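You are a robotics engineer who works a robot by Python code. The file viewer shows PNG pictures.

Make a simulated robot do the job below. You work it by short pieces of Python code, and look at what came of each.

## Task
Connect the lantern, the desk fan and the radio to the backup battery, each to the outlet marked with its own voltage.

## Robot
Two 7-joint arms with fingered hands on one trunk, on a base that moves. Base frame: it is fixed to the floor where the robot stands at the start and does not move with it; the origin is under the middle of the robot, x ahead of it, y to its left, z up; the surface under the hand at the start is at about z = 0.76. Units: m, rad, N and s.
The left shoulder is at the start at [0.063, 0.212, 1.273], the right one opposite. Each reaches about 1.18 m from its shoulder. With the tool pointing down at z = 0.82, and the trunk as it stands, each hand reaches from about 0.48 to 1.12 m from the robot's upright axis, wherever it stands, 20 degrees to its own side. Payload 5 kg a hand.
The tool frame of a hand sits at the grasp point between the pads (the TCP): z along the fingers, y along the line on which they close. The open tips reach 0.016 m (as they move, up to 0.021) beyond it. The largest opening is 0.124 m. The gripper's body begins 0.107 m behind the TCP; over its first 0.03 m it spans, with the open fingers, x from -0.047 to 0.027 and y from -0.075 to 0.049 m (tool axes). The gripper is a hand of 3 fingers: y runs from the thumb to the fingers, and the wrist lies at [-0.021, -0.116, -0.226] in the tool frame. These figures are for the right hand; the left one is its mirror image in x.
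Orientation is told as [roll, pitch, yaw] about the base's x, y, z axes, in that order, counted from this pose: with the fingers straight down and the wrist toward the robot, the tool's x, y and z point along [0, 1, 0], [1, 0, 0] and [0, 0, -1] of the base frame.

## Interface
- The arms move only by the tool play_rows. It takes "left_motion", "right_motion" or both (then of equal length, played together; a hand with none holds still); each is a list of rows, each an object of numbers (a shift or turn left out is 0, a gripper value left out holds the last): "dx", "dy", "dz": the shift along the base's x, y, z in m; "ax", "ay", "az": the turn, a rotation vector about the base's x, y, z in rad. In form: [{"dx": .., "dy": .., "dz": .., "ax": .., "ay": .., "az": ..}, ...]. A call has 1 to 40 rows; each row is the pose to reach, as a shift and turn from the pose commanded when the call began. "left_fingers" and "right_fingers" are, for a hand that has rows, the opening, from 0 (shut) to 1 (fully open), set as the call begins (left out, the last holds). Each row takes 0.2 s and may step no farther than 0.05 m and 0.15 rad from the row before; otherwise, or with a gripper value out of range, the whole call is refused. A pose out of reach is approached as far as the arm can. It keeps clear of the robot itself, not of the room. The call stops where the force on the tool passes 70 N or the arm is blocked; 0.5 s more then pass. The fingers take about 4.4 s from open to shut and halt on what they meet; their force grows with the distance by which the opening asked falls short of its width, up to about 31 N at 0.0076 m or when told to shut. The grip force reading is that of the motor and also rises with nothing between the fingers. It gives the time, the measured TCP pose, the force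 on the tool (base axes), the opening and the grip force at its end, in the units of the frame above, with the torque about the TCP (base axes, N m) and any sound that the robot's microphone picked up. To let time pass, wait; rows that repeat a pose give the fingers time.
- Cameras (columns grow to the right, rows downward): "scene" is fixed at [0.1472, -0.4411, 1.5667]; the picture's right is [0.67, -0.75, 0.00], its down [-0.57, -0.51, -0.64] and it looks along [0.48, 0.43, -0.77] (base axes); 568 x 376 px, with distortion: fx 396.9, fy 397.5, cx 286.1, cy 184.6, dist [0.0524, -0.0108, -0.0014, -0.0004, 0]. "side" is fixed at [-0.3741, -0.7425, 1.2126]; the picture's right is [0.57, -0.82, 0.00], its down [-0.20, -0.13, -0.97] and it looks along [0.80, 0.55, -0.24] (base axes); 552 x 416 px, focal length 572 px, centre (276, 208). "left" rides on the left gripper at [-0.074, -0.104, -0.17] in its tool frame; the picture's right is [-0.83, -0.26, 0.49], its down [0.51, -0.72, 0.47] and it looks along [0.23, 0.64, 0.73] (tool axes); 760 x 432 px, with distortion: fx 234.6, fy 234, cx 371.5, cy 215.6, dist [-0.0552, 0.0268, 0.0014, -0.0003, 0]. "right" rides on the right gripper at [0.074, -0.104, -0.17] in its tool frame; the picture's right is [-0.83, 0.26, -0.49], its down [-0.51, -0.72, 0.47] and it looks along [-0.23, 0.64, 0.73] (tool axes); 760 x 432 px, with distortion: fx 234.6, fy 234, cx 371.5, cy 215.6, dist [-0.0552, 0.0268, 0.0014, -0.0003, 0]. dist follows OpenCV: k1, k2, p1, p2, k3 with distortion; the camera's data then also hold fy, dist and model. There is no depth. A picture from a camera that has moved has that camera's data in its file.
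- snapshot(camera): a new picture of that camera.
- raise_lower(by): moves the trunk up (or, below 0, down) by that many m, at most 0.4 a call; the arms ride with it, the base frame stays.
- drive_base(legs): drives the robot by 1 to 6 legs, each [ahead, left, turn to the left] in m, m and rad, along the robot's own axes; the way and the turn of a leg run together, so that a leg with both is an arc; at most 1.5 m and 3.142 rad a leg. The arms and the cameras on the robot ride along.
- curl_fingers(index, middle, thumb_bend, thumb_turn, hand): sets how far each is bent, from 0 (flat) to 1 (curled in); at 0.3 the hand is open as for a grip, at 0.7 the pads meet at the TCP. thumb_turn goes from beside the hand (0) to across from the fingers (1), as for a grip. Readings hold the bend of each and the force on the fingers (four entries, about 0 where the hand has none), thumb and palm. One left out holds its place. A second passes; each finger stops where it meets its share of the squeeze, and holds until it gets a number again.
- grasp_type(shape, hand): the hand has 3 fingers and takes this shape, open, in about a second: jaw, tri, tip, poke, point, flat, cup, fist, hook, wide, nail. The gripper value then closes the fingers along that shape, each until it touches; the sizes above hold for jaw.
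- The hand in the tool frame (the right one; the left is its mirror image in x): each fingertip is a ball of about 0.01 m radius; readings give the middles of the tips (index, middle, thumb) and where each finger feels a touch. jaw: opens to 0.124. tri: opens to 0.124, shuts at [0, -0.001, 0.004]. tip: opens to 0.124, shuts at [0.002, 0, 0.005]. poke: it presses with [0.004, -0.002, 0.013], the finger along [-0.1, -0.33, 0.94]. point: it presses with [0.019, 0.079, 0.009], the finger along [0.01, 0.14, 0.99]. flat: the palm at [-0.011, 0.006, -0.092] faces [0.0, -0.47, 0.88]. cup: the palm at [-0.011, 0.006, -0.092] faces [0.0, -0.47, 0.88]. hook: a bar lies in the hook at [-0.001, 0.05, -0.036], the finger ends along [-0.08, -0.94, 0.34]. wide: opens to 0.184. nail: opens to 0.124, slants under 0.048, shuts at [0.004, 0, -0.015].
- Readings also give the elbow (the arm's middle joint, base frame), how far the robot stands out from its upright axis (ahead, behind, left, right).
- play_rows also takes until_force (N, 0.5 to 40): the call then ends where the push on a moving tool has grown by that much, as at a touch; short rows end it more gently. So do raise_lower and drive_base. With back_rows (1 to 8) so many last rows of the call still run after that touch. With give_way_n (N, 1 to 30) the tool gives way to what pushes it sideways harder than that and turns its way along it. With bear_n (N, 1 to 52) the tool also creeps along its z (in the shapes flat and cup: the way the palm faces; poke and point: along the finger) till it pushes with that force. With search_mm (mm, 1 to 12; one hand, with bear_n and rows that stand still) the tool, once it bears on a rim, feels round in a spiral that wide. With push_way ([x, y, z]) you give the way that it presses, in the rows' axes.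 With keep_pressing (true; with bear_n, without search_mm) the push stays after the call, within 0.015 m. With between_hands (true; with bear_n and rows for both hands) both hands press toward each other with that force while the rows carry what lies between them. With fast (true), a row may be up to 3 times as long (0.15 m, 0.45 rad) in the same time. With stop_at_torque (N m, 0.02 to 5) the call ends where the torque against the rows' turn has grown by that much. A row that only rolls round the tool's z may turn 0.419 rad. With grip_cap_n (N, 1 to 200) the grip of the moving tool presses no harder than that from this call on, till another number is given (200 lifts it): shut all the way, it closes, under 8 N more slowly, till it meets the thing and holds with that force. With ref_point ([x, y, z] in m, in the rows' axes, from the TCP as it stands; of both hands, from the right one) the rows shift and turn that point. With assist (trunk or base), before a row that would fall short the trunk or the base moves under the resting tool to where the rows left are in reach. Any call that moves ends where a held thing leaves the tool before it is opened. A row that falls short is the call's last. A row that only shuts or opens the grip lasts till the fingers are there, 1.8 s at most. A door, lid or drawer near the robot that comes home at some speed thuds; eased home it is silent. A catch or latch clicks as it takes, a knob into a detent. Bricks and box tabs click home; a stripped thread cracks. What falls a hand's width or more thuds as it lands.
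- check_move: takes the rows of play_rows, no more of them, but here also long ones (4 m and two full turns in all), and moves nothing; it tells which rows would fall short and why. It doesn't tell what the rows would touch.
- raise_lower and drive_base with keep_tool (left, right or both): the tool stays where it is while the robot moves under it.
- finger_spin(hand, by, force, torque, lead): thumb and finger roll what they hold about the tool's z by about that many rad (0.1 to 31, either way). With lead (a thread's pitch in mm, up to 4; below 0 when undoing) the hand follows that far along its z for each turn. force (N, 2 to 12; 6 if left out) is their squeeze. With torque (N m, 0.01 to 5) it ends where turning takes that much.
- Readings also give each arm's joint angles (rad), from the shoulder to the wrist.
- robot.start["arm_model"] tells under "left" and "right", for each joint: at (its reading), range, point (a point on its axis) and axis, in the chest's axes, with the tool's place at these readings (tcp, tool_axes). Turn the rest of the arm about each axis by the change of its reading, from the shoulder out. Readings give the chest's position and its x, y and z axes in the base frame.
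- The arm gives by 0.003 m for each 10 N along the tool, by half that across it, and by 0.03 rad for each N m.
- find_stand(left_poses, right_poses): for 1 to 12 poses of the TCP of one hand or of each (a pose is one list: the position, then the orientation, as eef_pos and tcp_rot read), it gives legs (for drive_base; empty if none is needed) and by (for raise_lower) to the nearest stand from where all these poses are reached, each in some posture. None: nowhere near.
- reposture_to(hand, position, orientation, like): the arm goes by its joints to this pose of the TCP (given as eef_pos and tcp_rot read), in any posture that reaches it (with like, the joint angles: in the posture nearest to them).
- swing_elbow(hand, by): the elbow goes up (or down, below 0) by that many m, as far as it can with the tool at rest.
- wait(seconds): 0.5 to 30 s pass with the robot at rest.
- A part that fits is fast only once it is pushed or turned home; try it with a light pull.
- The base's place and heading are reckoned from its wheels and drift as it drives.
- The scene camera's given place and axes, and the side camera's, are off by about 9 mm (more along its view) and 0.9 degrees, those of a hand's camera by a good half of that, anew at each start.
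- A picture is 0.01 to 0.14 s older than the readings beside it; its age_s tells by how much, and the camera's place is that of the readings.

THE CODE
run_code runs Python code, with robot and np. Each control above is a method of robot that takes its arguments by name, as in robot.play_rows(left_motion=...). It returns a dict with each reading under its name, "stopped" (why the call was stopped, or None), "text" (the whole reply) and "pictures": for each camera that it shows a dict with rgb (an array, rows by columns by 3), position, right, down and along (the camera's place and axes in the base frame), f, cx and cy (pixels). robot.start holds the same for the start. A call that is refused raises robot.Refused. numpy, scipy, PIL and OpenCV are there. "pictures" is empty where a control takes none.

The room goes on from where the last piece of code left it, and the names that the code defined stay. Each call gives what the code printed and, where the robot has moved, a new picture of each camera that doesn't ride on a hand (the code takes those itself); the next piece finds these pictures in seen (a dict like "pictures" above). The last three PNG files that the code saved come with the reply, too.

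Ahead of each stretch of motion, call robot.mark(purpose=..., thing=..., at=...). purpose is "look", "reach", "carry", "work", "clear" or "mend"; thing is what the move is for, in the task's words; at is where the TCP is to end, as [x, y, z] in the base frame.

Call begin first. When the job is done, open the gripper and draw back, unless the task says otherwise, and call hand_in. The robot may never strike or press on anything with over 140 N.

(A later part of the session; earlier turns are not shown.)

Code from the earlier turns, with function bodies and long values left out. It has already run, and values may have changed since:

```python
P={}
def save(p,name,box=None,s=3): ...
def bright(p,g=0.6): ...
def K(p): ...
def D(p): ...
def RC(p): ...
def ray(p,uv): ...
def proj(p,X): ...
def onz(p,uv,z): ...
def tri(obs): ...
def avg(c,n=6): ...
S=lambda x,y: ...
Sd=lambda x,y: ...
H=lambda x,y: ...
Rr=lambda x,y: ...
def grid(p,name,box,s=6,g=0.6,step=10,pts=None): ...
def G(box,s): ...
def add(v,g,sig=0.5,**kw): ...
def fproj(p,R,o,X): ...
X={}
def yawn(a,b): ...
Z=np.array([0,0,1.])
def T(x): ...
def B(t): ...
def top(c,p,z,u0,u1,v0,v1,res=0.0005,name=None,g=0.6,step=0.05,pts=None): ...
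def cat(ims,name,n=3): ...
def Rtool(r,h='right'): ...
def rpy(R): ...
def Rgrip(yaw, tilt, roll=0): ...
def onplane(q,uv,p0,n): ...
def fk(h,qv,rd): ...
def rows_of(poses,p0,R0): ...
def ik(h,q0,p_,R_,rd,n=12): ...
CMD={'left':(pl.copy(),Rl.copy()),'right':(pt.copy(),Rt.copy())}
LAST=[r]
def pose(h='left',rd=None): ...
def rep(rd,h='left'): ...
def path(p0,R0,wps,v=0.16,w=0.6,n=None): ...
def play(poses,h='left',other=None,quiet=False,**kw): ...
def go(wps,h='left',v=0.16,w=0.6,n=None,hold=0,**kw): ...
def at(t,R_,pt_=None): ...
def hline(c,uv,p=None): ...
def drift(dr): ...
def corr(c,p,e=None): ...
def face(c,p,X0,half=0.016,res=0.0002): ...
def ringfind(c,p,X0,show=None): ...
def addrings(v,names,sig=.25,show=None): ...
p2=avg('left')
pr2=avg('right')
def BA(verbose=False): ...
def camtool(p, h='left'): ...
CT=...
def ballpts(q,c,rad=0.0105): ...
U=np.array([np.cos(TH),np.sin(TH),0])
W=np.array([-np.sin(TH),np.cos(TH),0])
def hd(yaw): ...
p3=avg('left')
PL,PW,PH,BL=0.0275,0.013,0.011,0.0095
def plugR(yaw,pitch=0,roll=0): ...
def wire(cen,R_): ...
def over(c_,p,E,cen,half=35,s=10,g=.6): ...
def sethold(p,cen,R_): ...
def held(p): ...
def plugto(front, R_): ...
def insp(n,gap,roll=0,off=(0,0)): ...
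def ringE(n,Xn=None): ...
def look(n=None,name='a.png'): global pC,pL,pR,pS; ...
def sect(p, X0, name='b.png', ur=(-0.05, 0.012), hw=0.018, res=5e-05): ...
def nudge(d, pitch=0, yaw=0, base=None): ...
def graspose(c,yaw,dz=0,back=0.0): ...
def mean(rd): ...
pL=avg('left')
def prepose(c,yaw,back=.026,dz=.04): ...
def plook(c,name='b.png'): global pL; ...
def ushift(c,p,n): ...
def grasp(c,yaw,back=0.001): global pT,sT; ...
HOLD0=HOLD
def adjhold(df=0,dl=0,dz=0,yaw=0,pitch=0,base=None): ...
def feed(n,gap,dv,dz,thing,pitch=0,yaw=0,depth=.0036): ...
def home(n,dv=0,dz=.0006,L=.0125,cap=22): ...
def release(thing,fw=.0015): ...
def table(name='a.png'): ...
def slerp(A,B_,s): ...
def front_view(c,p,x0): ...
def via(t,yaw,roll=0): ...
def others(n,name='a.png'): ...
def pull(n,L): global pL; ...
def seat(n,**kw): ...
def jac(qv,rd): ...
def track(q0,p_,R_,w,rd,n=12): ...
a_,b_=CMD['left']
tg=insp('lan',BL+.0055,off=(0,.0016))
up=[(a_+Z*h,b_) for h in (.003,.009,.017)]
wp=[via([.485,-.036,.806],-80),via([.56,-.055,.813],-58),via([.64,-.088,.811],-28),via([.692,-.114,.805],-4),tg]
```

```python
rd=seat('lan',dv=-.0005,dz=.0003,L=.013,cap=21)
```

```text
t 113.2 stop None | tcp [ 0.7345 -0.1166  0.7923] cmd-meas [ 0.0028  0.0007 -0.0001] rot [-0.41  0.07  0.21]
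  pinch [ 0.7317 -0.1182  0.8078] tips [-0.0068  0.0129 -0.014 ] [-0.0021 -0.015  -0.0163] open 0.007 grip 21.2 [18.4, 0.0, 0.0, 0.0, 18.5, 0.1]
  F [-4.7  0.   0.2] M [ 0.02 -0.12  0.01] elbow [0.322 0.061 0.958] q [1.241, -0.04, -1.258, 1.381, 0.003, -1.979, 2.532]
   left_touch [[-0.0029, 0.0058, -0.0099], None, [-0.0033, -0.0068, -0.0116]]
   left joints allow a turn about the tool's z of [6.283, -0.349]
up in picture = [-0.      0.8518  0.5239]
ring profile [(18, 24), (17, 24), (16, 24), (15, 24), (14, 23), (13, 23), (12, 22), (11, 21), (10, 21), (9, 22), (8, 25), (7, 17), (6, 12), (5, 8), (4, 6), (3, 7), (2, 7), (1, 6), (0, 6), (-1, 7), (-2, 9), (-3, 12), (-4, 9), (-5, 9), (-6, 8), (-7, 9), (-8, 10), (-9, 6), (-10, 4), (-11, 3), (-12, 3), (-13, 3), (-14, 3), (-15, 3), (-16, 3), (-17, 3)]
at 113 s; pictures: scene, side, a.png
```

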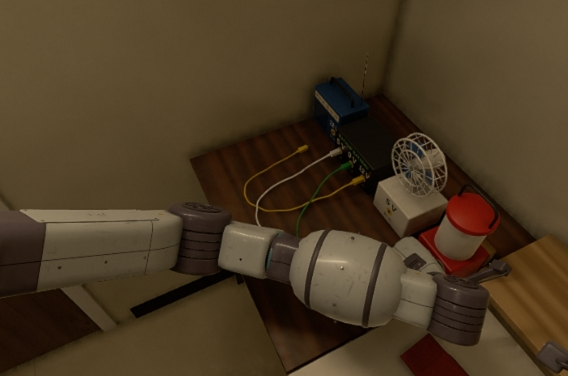

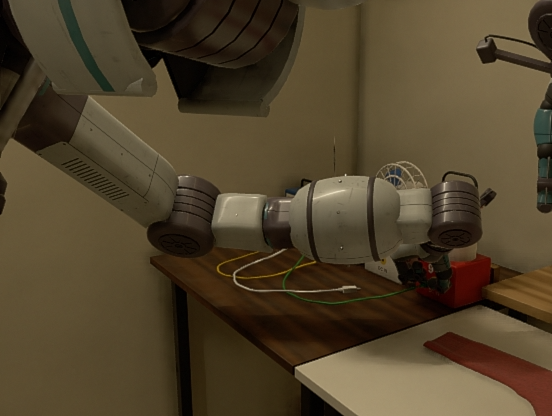

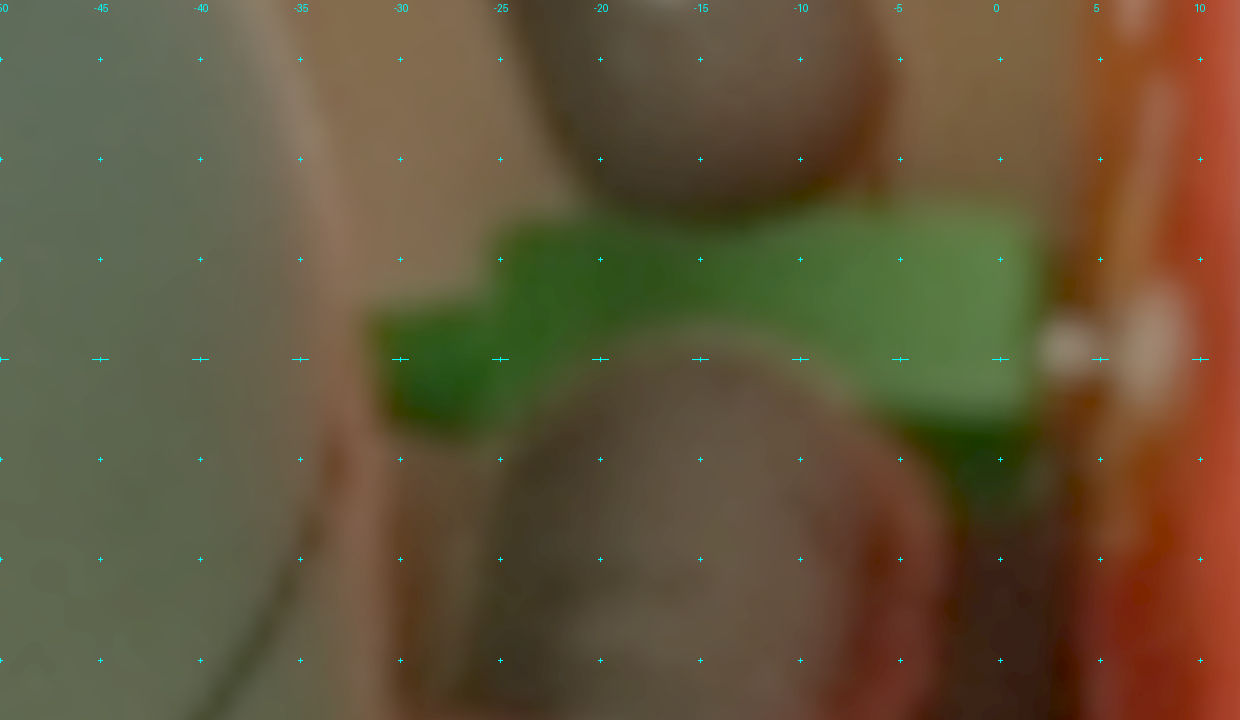

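```python
grid(pr2,'a.png',(210,50,370,210),7,g=.5)
grid(p2,'b.png',(420,90,720,240),5,g=.5)
grid(P['side'],'c.png',(440,230,530,310),12,g=.45)
```

```text
at 113 s; pictures: a.png, b.png, c.png
```

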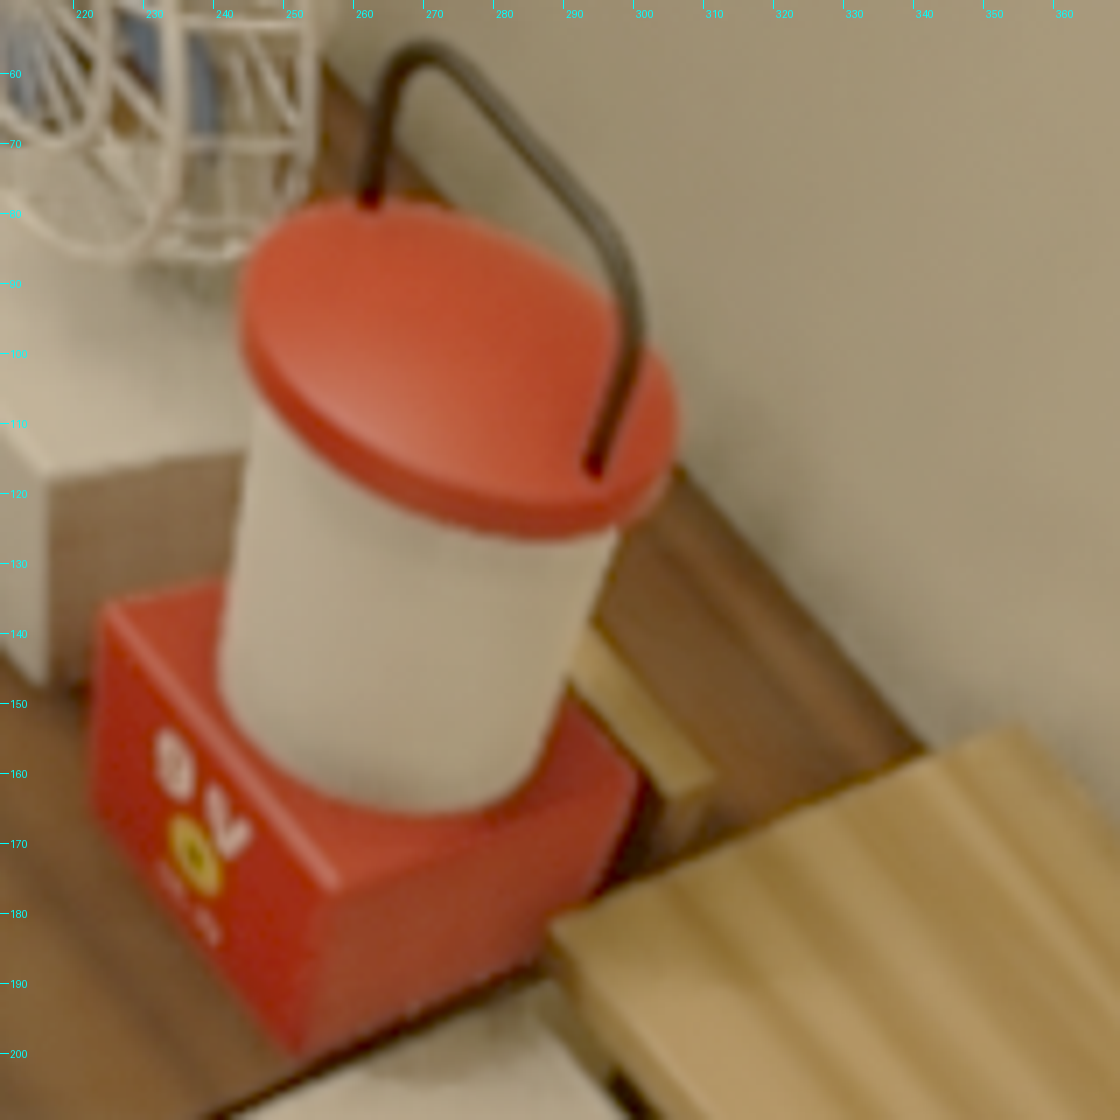

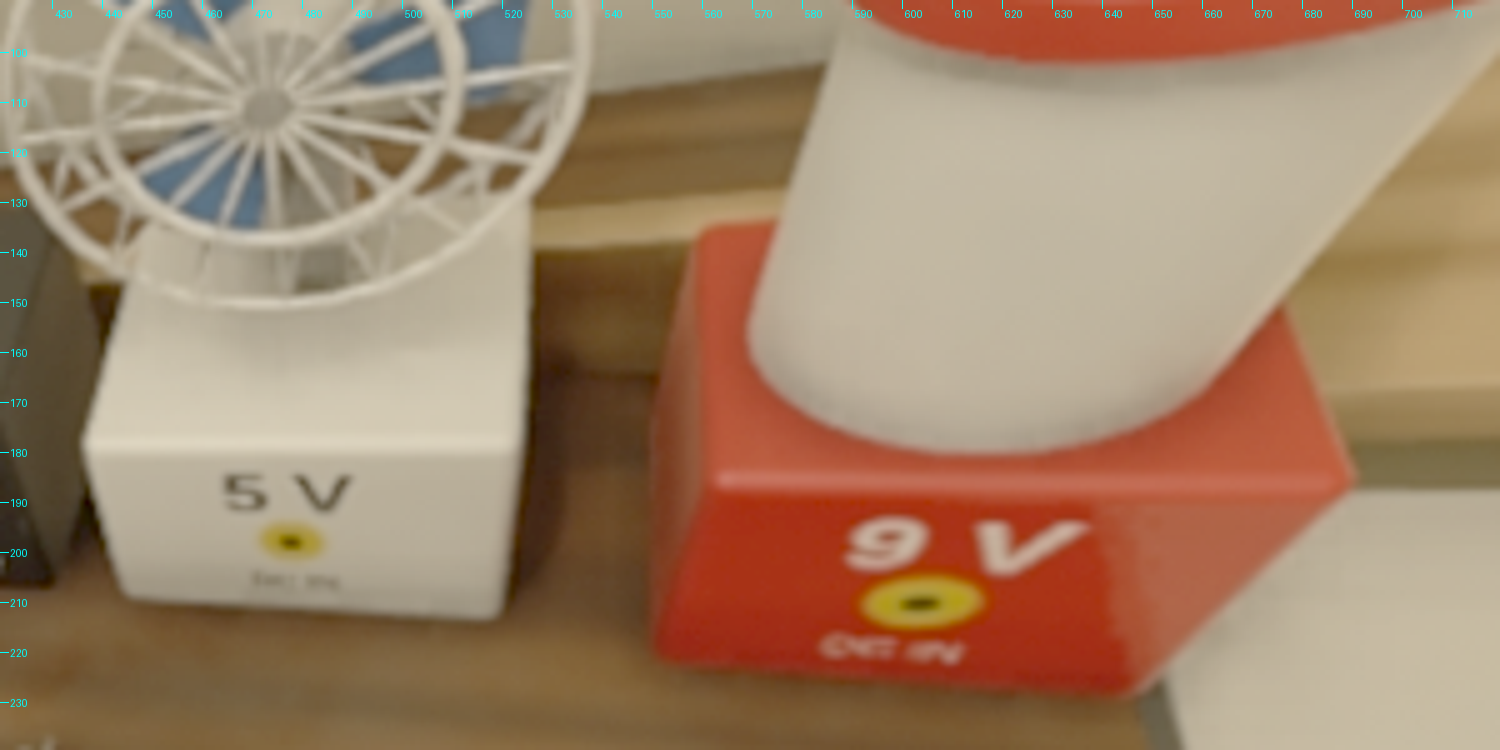

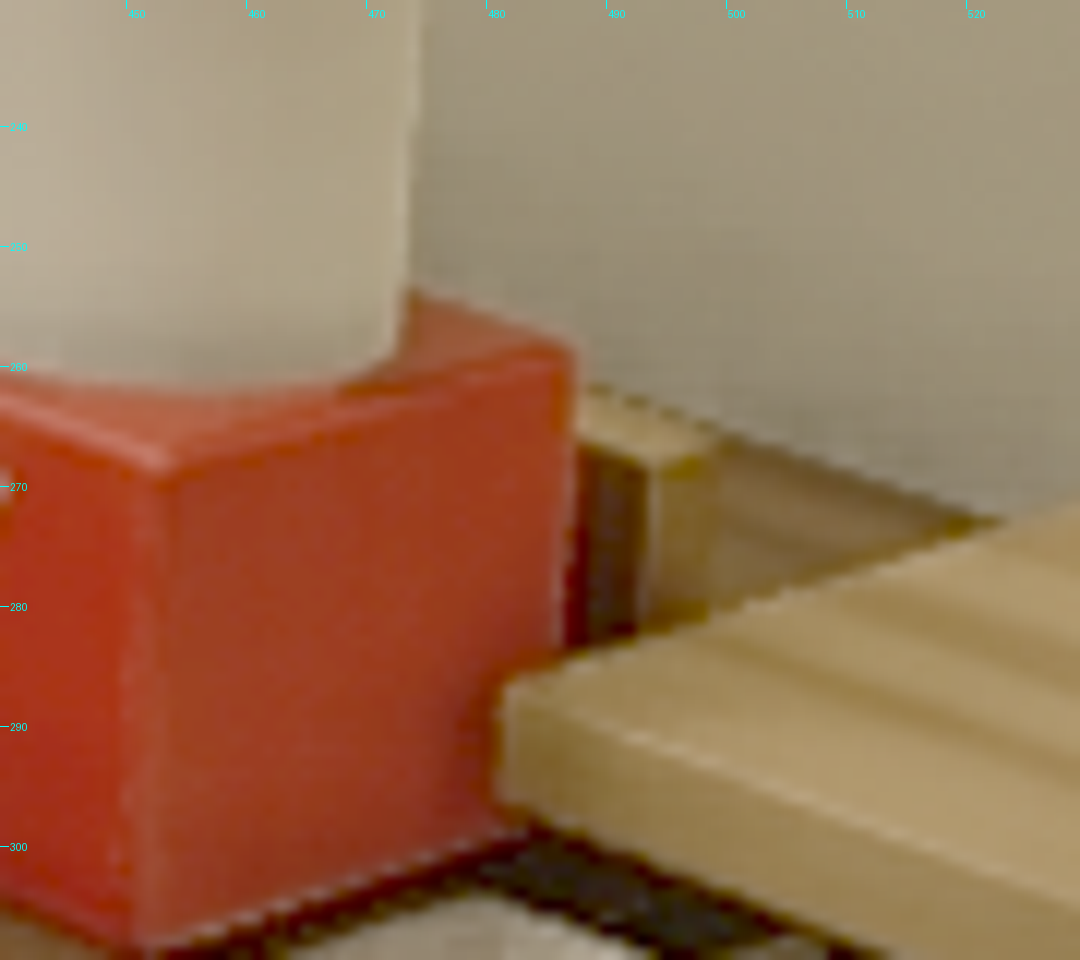

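```python
qr=corr('right',pr2); qd=corr('side',P['side']); ql=corr('left',p2)
g1=G((210,50),7); g2=G((440,230),12); g3=G((420,90),5)
print('batten corner',T(tri([(qr,g1(673,797)),(qd,g2(650,466))])[0]),'lantern back',T(tri([(qr,g1(640,775)),(qd,g2(576,352))])[0]))
print('batten foot',T(onz(ql,g3(600,375),.7603)),'fan back',T(onz(ql,g3(531,195),.845)),'lantern back',T(onz(ql,g3(705,226),.845)))
q3=corr('left',p3); print('battery back',T(onz(q3,(545,113),.861)),'radio back',T(onz(q3,(541,88),.882)))
a_,b_=CMD['left']
print(robot.check_move(left_motion=rows_of([(a_+U*s,b_) for s in (.01,.02,.03)],a_,b_))['text'])
```

```text
batten corner [ 0.8723 -0.1613  0.8166] lantern back [ 0.8475 -0.164   0.842 ]
batten foot [ 0.8713 -0.0553  0.7603] fan back [ 0.8657 -0.0282  0.845 ] lantern back [ 0.8448 -0.0709  0.845 ]
battery back [0.8639 0.2833 0.861 ] radio back [0.8597 0.2962 0.882 ]
every row is in reach
left fingertips at the last pose, as now bent (base frame): [[0.667, -0.389, 0.807], [0.621, -0.395, 0.849], [0.655, -0.415, 0.807]]
at 113 s; pictures: scene, side
```

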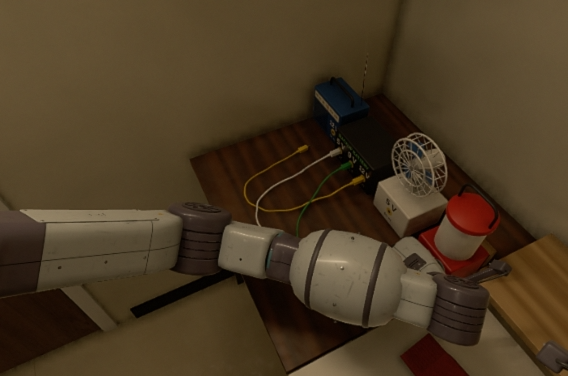

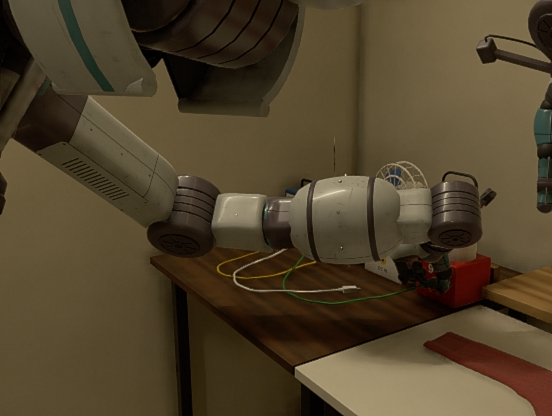

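```python
a_,b_=CMD['left']
rd=play([(a_+U*s,b_) for s in (.002,.005,.008,.011,.014,.0165,.0185,.0205,.022,.022)],until_force=14)
pL=avg('left',3); sect(pL,X['lan']+U*.022,'a.png')
if 'snap' in str(rd.get('heard')) and not rd['stopped']:
    X['lan2']=X['lan']+U*.022; F=-mean(rd)[0]; rd=pull('lan2',float(np.clip(F*.0005+.0018,.002,.009)))
```

```text
t 115.3 stop None | tcp [ 0.756  -0.1171  0.7917] cmd-meas [0.0032 0.0012 0.0005] rot [-0.41  0.07  0.21]
  pinch [ 0.7532 -0.1187  0.8072] tips [-0.0068  0.0129 -0.014 ] [-0.0021 -0.015  -0.0163] open 0.0074 grip 21.0 [18.7, 0.1, 0.0, 0.1, 19.5, 0.1]
  F [-11.5  -1.5   1.9] M [ 0.02 -0.13 -0.08] elbow [0.364 0.079 1.013] q [1.403, -0.037, -1.447, 1.309, 0.262, -1.92, 2.69]
   left_touch [[-0.0026, 0.0062, -0.0093], None, [-0.0024, -0.0074, -0.0105]]
   left joints allow a turn about the tool's z of [6.283, -0.524]
   heard snap
up in picture = [-0.      0.8536  0.5209]
ring profile [(18, 19), (17, 19), (16, 19), (15, 18), (14, 17), (13, 16), (12, 16), (11, 18), (10, 21), (9, 26), (8, 36), (7, 45), (6, 44), (5, 38), (4, 32), (3, 27), (2, 22), (1, 21), (0, 25), (-1, 29), (-2, 33), (-3, 35), (-4, 35), (-5, 32), (-6, 31), (-7, 26), (-8, 18), (-9, 12), (-10, 9), (-11, 9), (-12, 9), (-13, 9), (-14, 9), (-15, 9), (-16, 9), (-17, 9)]
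t 116.4 stop None | tcp [ 0.7524 -0.1183  0.7914] cmd-meas [-0.0007  0.0024  0.0008] rot [-0.41  0.01  0.33]
  pinch [ 0.7503 -0.1211  0.8069] tips [-0.0062  0.0115 -0.0143] [-0.0035 -0.0161 -0.0156] open 0.0062 grip 14.0 [13.2, 0.0, 0.0, 0.1, 15.3, 0.0]
  F [ 3.  -2.1  1.1] M [ 0.04  0.04 -0.08] elbow [0.362 0.081 1.009] q [1.4, -0.03, -1.443, 1.325, 0.258, -1.927, 2.69]
   left_mean force [2.42, -2.96, 0.7]
   left_touch [[-0.0029, 0.0055, -0.0116], None, [-0.0039, -0.0078, -0.0117]]
   right_mean force [-0.15, -0.47, 0.1]
   left joints allow a turn about the tool's z of [6.283, -0.524]
pull [ 3.3701 -1.8056  0.7   ]
up in picture = [0.     0.8525 0.5228]
ring profile [(18, 14), (17, 14), (16, 15), (15, 16), (14, 17), (13, 16), (12, 15), (11, 15), (10, 18), (9, 24), (8, 32), (7, 44), (6, 51), (5, 47), (4, 41), (3, 34), (2, 30), (1, 25), (0, 22), (-1, 25), (-2, 29), (-3, 35), (-4, 34), (-5, 33), (-6, 32), (-7, 33), (-8, 28), (-9, 21), (-10, 14), (-11, 8), (-12, 5), (-13, 5), (-14, 5), (-15, 4), (-16, 5), (-17, 5)]
at 116 s; pictures: scene, side, a.png, b.png
```

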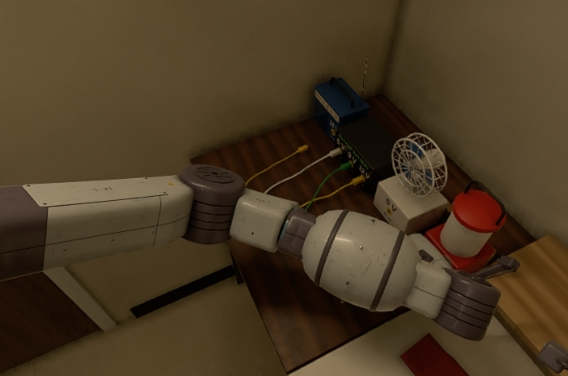

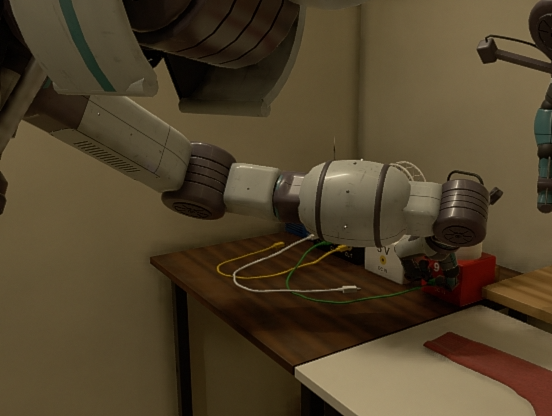

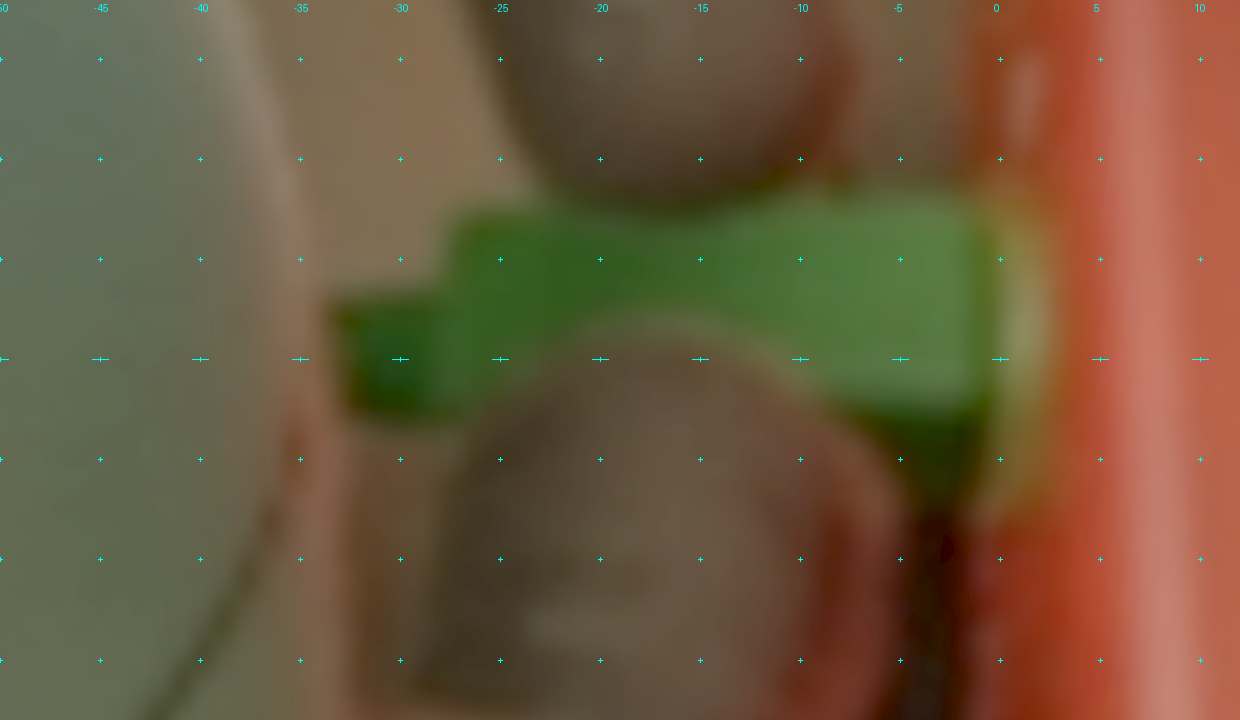

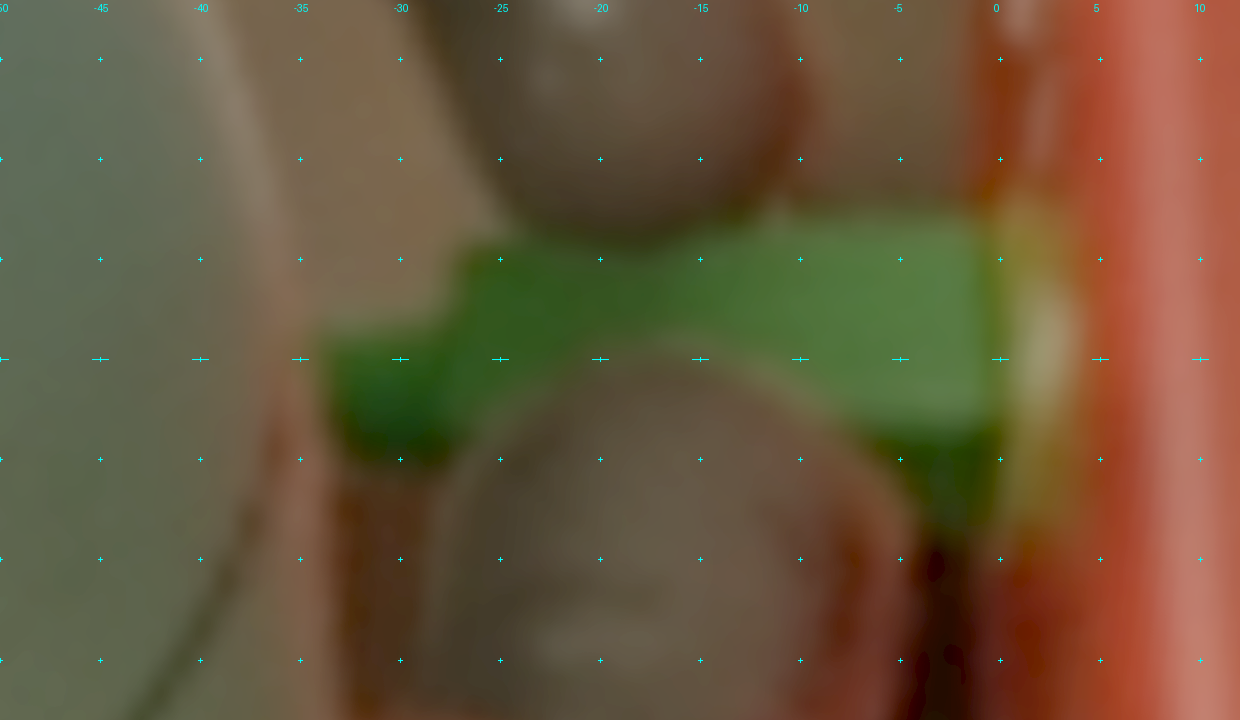

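```python
CMD['left']=(CMD['left'][0]-W*.001,CMD['left'][1]) if False else CMD['left']
rd=release('green cable plug',.0015)
pS=avg('side',4)
cat([top('scene',pC,0.7715,.59,.70,-.04,.07,0.0002,step=.01),top('side',pS,0.7715,.59,.70,-.04,.07,0.0002,step=.01),top('scene',pC,0.7715,.63,.74,.28,.39,0.0002,step=.01)],'a.png',3)
qv=LAST[0]['left_joint angles']
for x in [prepose([.648,.012],-25),graspose([.648,.012],-25),insp('fan',0.015,-15),insp('fan',-.015,-15),prepose([.686,.337],10),graspose([.686,.337],10),insp('radio',0,-10)]:
    qv=track(qv,*x,[1]*7,LAST[0],6); print(qv.round(2),T(fk('left',qv,LAST[0])[2][3]).round(2),'cam',T(x[0]+x[1]@CT['left'][0]).round(3))
```

```text
t 118.0 stop None | tcp [ 0.7369 -0.1164  0.8199] cmd-meas [0.0008 0.0005 0.0003] rot [-0.25  0.09  0.15]
  pinch [ 0.7329 -0.118   0.835 ] tips [-0.004   0.0218 -0.0142] [-0.0024 -0.0235 -0.0164] open 0.0249 grip 0.0 [0.0, 0.0, 0.0, 0.1, 0.0, 0.0]
  F [-0.5  0.4  0. ] M [-0.03 -0.01 -0.01] elbow [0.363 0.093 1.015] q [1.412, -0.003, -1.433, 1.412, 0.276, -1.993, 2.695]
   left joints allow a turn about the tool's z of [6.283, -0.175]
[ 1.41  0.53 -1.55  1.94  0.24 -1.67  2.48] [0.22 0.31 1.04] cam [ 0.587 -0.073  0.98 ]
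[ 1.38  0.47 -1.57  1.82  0.21 -1.61  2.49] [0.24 0.28 1.02] cam [ 0.61  -0.084  0.94 ]
[ 1.38  0.32 -1.31  1.56  0.47 -1.71  2.65] [0.28 0.23 1.02] cam [ 0.734 -0.022  0.996]
[ 1.41  0.27 -1.31  1.46  0.47 -1.67  2.62] [0.3  0.22 1.02] cam [ 0.764 -0.022  0.996]
[ 1.42  0.66 -1.34  1.55  0.38 -1.65  2.56] [0.18 0.35 1.06] cam [0.684 0.232 0.98 ]
[ 1.4   0.6  -1.36  1.41  0.35 -1.57  2.56] [0.2  0.33 1.05] cam [0.71  0.237 0.94 ]
[ 1.47  0.55 -1.29  1.27  0.53 -1.36  2.32] [0.23 0.32 1.07] cam [0.769 0.257 0.99 ]
at 118 s; pictures: scene, side, a.png
```

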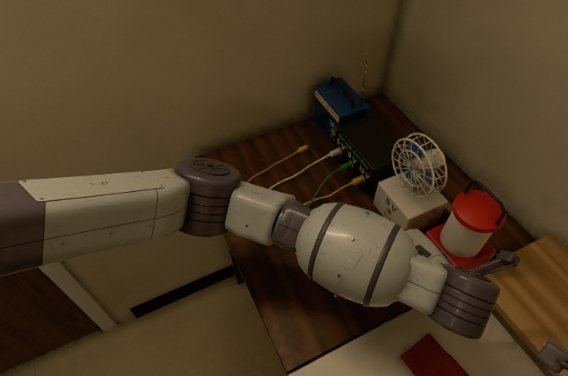

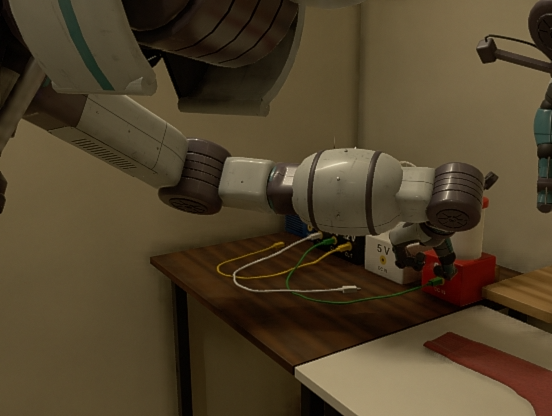

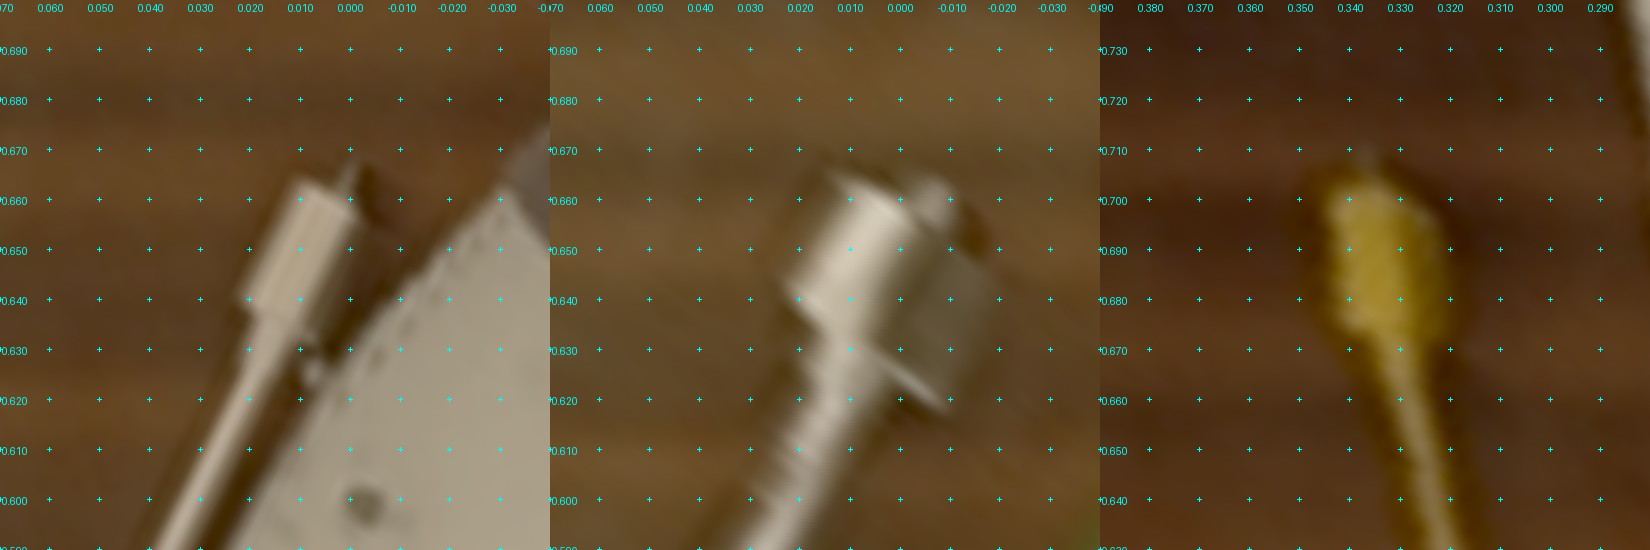

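```python
yw=-26; c=np.array([.648,.0105,.766])
robot.mark(purpose='reach',thing='other white cable plug',at=graspose(c,yw)[0].tolist())
tg=prepose(c,yw); a_,b_=CMD['left']
rd=go([((a_+tg[0])/2+Z*.008-U*.008-W*.008,slerp(b_,tg[1],.55)),tg],v=.15)
plook(c)
```

```text
t 120.0 stop None | tcp [0.6251 0.0217 0.7948] cmd-meas [0.0001 0.0016 0.0007] rot [-0.37  0.16 -0.1 ]
  pinch [0.6209 0.0219 0.8099] tips [-0.004   0.0218 -0.0142] [-0.0024 -0.0235 -0.0164] open 0.025 grip 0.2 [0.1, 0.1, 0.0, 0.0, 0.2, 0.0]
  F [-0.2  0.4 -0.5] M [-0.01 -0.01  0.01] elbow [0.223 0.307 1.04 ] q [1.415, 0.527, -1.562, 1.943, 0.237, -1.663, 2.471]
   left joints allow a turn about the tool's z of [6.283, -0.873]
at 120 s; pictures: scene, side, a.png, b.png
```

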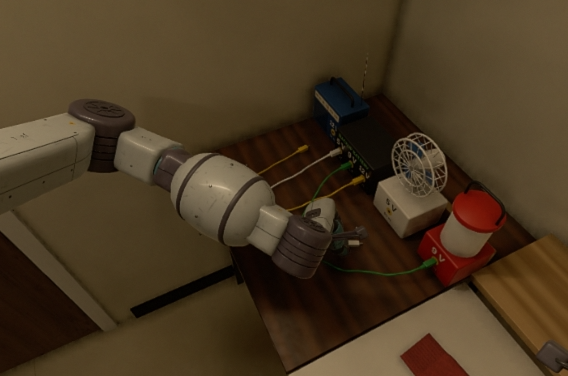

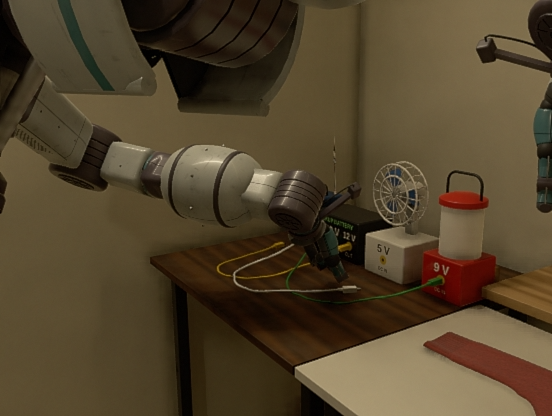

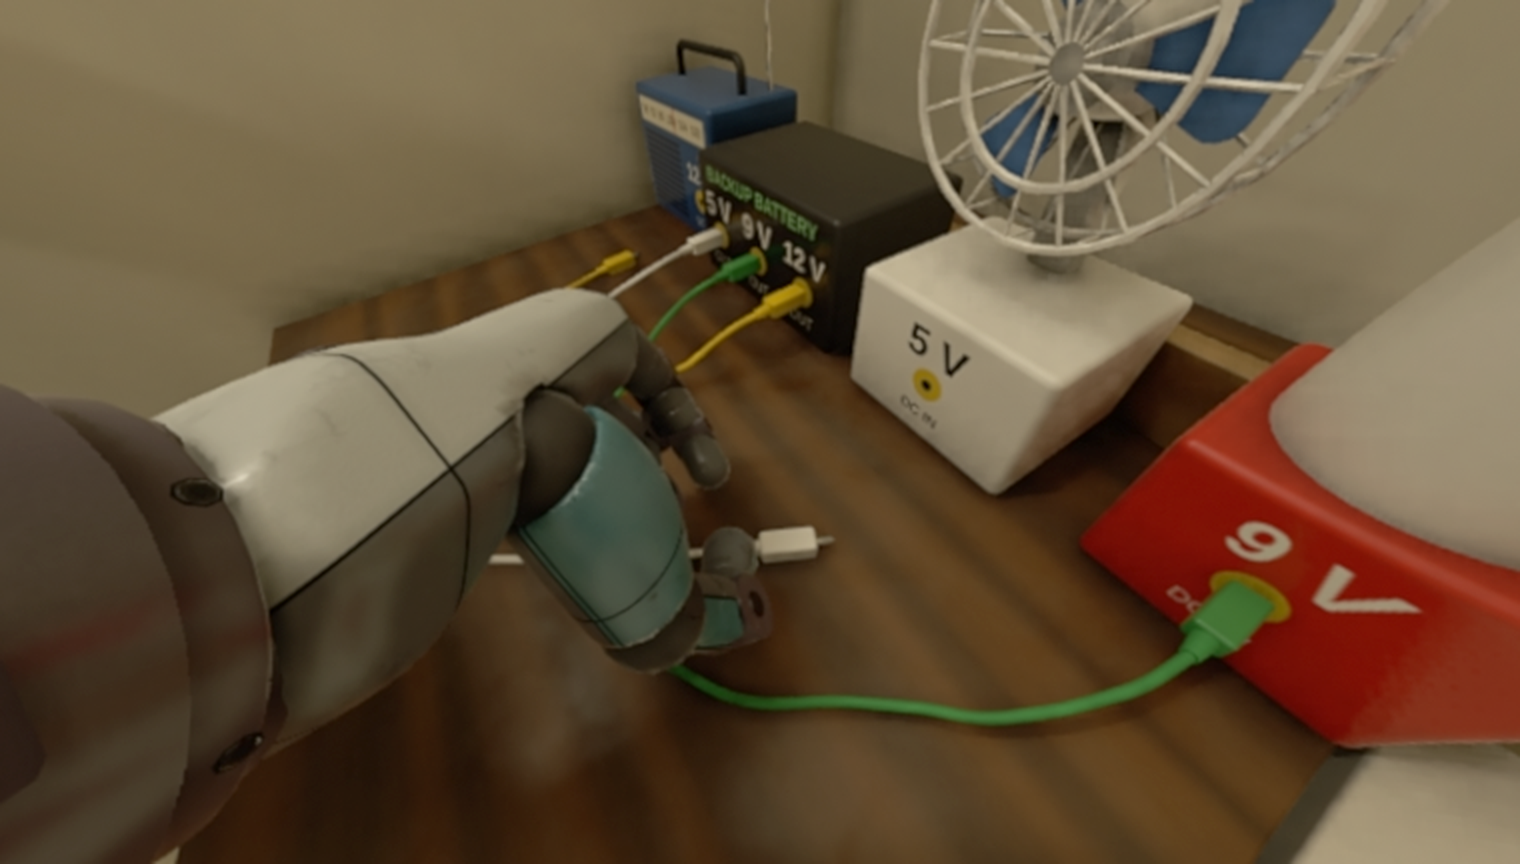

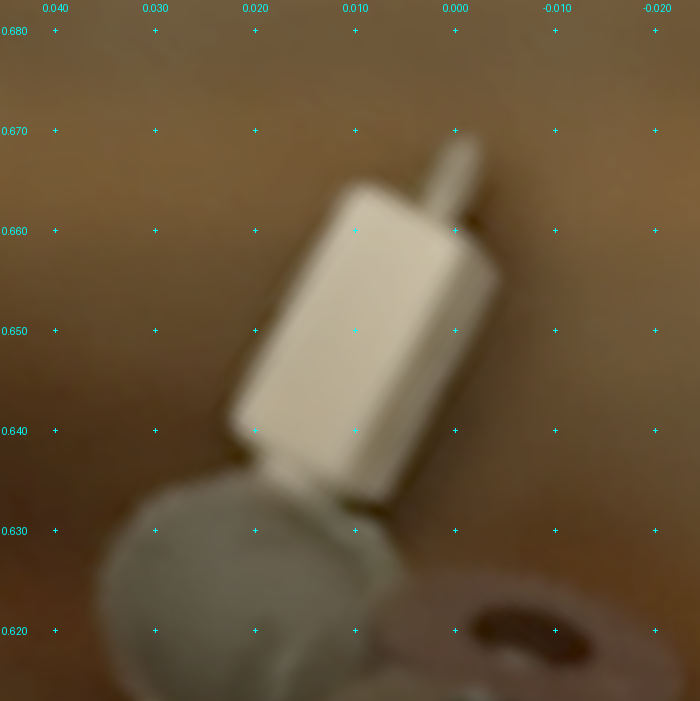

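```python
print(ushift('left',pL,'fan'))
HOLD=HOLD0
grasp([.6500,.0116],-26.5,back=.001)
```

```text
[0.22 0.19 0.  ]
t 123.0 stop stopped in row 11 (left hand): the force on the tool changed by as much as was asked; the commanded pose now lies on the row's line, as far along as the tool got | tcp [0.6506 0.014  0.756 ] cmd-meas [-0.001  -0.0005 -0.0035] rot [-0.29  0.02 -0.03]
  pinch [0.6465 0.0147 0.7717] tips [-0.004   0.0218 -0.0142] [-0.0029 -0.0227 -0.0175] open 0.0245 grip 0.1 [0.0, 0.0, 0.0, 0.0, 0.2, 0.0]
  F [0.4 0.2 0.7] M [0.02 0.01 0.03] elbow [0.237 0.284 1.018] q [1.388, 0.471, -1.576, 1.826, 0.206, -1.593, 2.471]
   left joints allow a turn about the tool's z of [6.283, -1.222]
   stopped in row 11 (left hand) the force on the tool changed by as much as was asked; the commanded pose now lies on the row's line, as far along as the tool got
t 125.2 stop None | tcp [0.6502 0.014  0.7555] cmd-meas [ 0.0004 -0.0001  0.0005] rot [-0.15  0.1  -0.06]
  pinch [0.6465 0.0126 0.7716] tips [-0.0061  0.0118 -0.0142] [-0.0029 -0.0165 -0.0173] open 0.007 grip 14.6 [13.7, 0.0, 0.0, 0.0, 13.4, 0.0]
  F [0.7 0.8 3.2] M [0.03 0.04 0.01] elbow [0.237 0.284 1.018] q [1.386, 0.471, -1.576, 1.824, 0.202, -1.593, 2.47]
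   left_mean force [0.24, 0.28, 3.4]
   left_touch [[-0.0015, 0.004, -0.0113], None, [-0.0045, -0.0085, -0.0132]]
   right_mean force [-0.3, 0.25, 0.33]
   left joints allow a turn about the tool's z of [6.283, -1.222]
model centre [0.6478 0.0106 0.7666] ypr [-26.3   0.3   0.5]
at 125 s; pictures: scene, side, a.png
```

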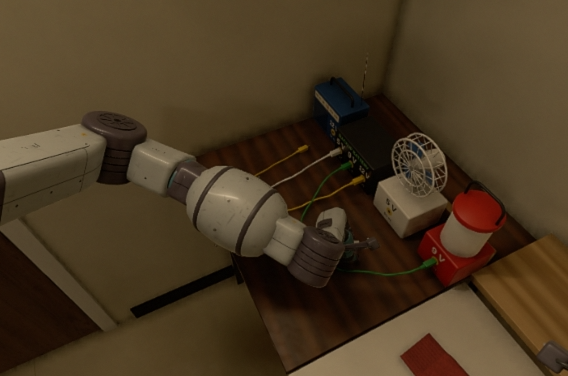

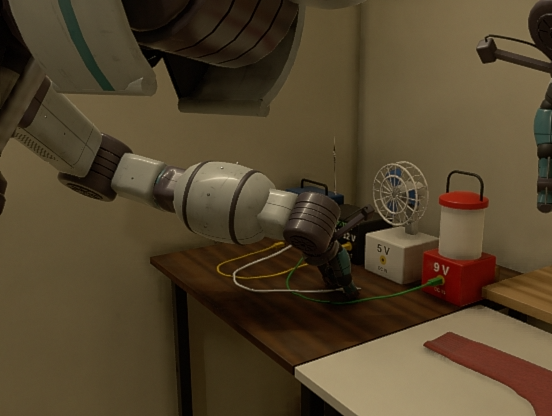

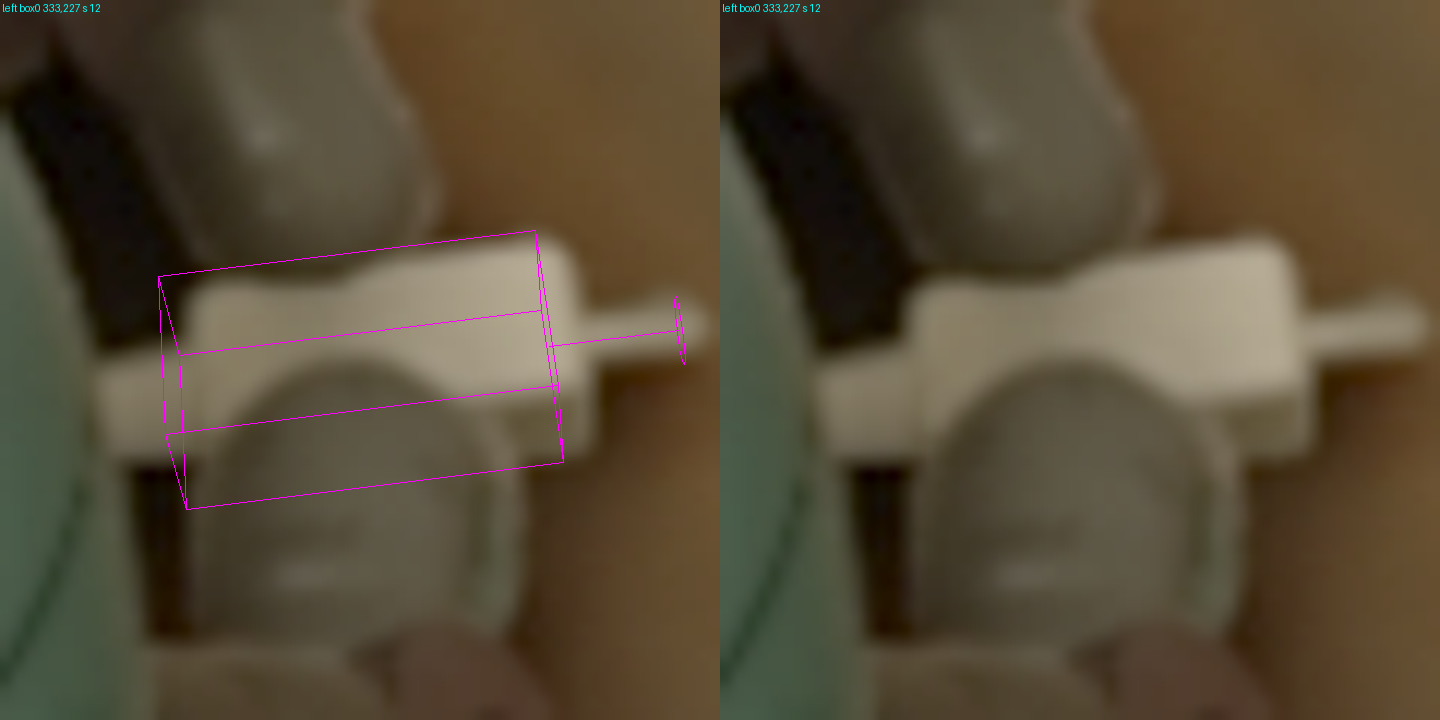

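```python
HOLD=adjhold(.0021,0,-.0009,base=HOLD0)
a_,b_=CMD['left']; tg=insp('fan',BL+.0055,off=(0,.0014))
robot.mark(purpose='carry',thing='white cable plug to the desk fan',at=insp('fan',0)[0].tolist())
up=[(a_+Z*h,b_) for h in (.003,.009,.017)]
wp=[via([.664,.014,.798],-20),via([.70,.028,.804],-5),tg]
print(robot.check_move(left_motion=rows_of(wp+[insp('fan',-.015)],a_,b_))['text'])
rd=play(up+path(*up[-1],wp,v=.08,w=.45))
look('fan'); e=sect(pL,X['fan']); others('fan','c.png')
```

```text
every row is in reach
left fingertips at the last pose, as now bent (base frame): [[0.714, -0.248, 0.805], [0.669, -0.254, 0.847], [0.703, -0.276, 0.806]]
t 127.8 stop None | tcp [0.7275 0.0337 0.7906] cmd-meas [0.0006 0.0004 0.0019] rot [ 0.48 -0.07  0.21]
  pinch [0.725  0.0314 0.8067] tips [-0.0061  0.0118 -0.0142] [-0.0034 -0.0158 -0.017 ] open 0.0069 grip 8.1 [7.1, 0.0, 0.1, 0.0, 7.2, 0.1]
  F [ 0.8 -0.2  0.1] M [-0.01 -0.    0.  ] elbow [0.306 0.203 1.018] q [1.403, 0.25, -1.41, 1.515, 0.293, -1.85, 2.632]
   left_touch [[-0.0039, 0.0048, -0.0133], None, [-0.0039, -0.0083, -0.015]]
   left joints allow a turn about the tool's z of [6.283, -0.698]
plug front [0.7425 0.0311 0.8016] tip [0.752  0.0311 0.8015] ypr [ 0.1  0.1 -0.4] socket [0.7582 0.0317 0.8014]
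up in picture = [0.     0.862  0.5069]
ring profile [(18, 11), (17, 8), (16, 5), (15, 4), (14, 3), (13, 3), (12, 3), (11, 4), (10, 7), (9, 11), (8, 15), (7, 18), (6, 18), (5, 21), (4, 22), (3, 24), (2, 23), (1, 24), (0, 24), (-1, 24), (-2, 24), (-3, 21), (-4, 19), (-5, 18), (-6, 16), (-7, 14), (-8, 12), (-9, 9), (-10, 7), (-11, 6), (-12, 5), (-13, 6), (-14, 4), (-15, 5), (-16, 4), (-17, 4)]
at 128 s; pictures: scene, side, a.png, b.png, c.png
```

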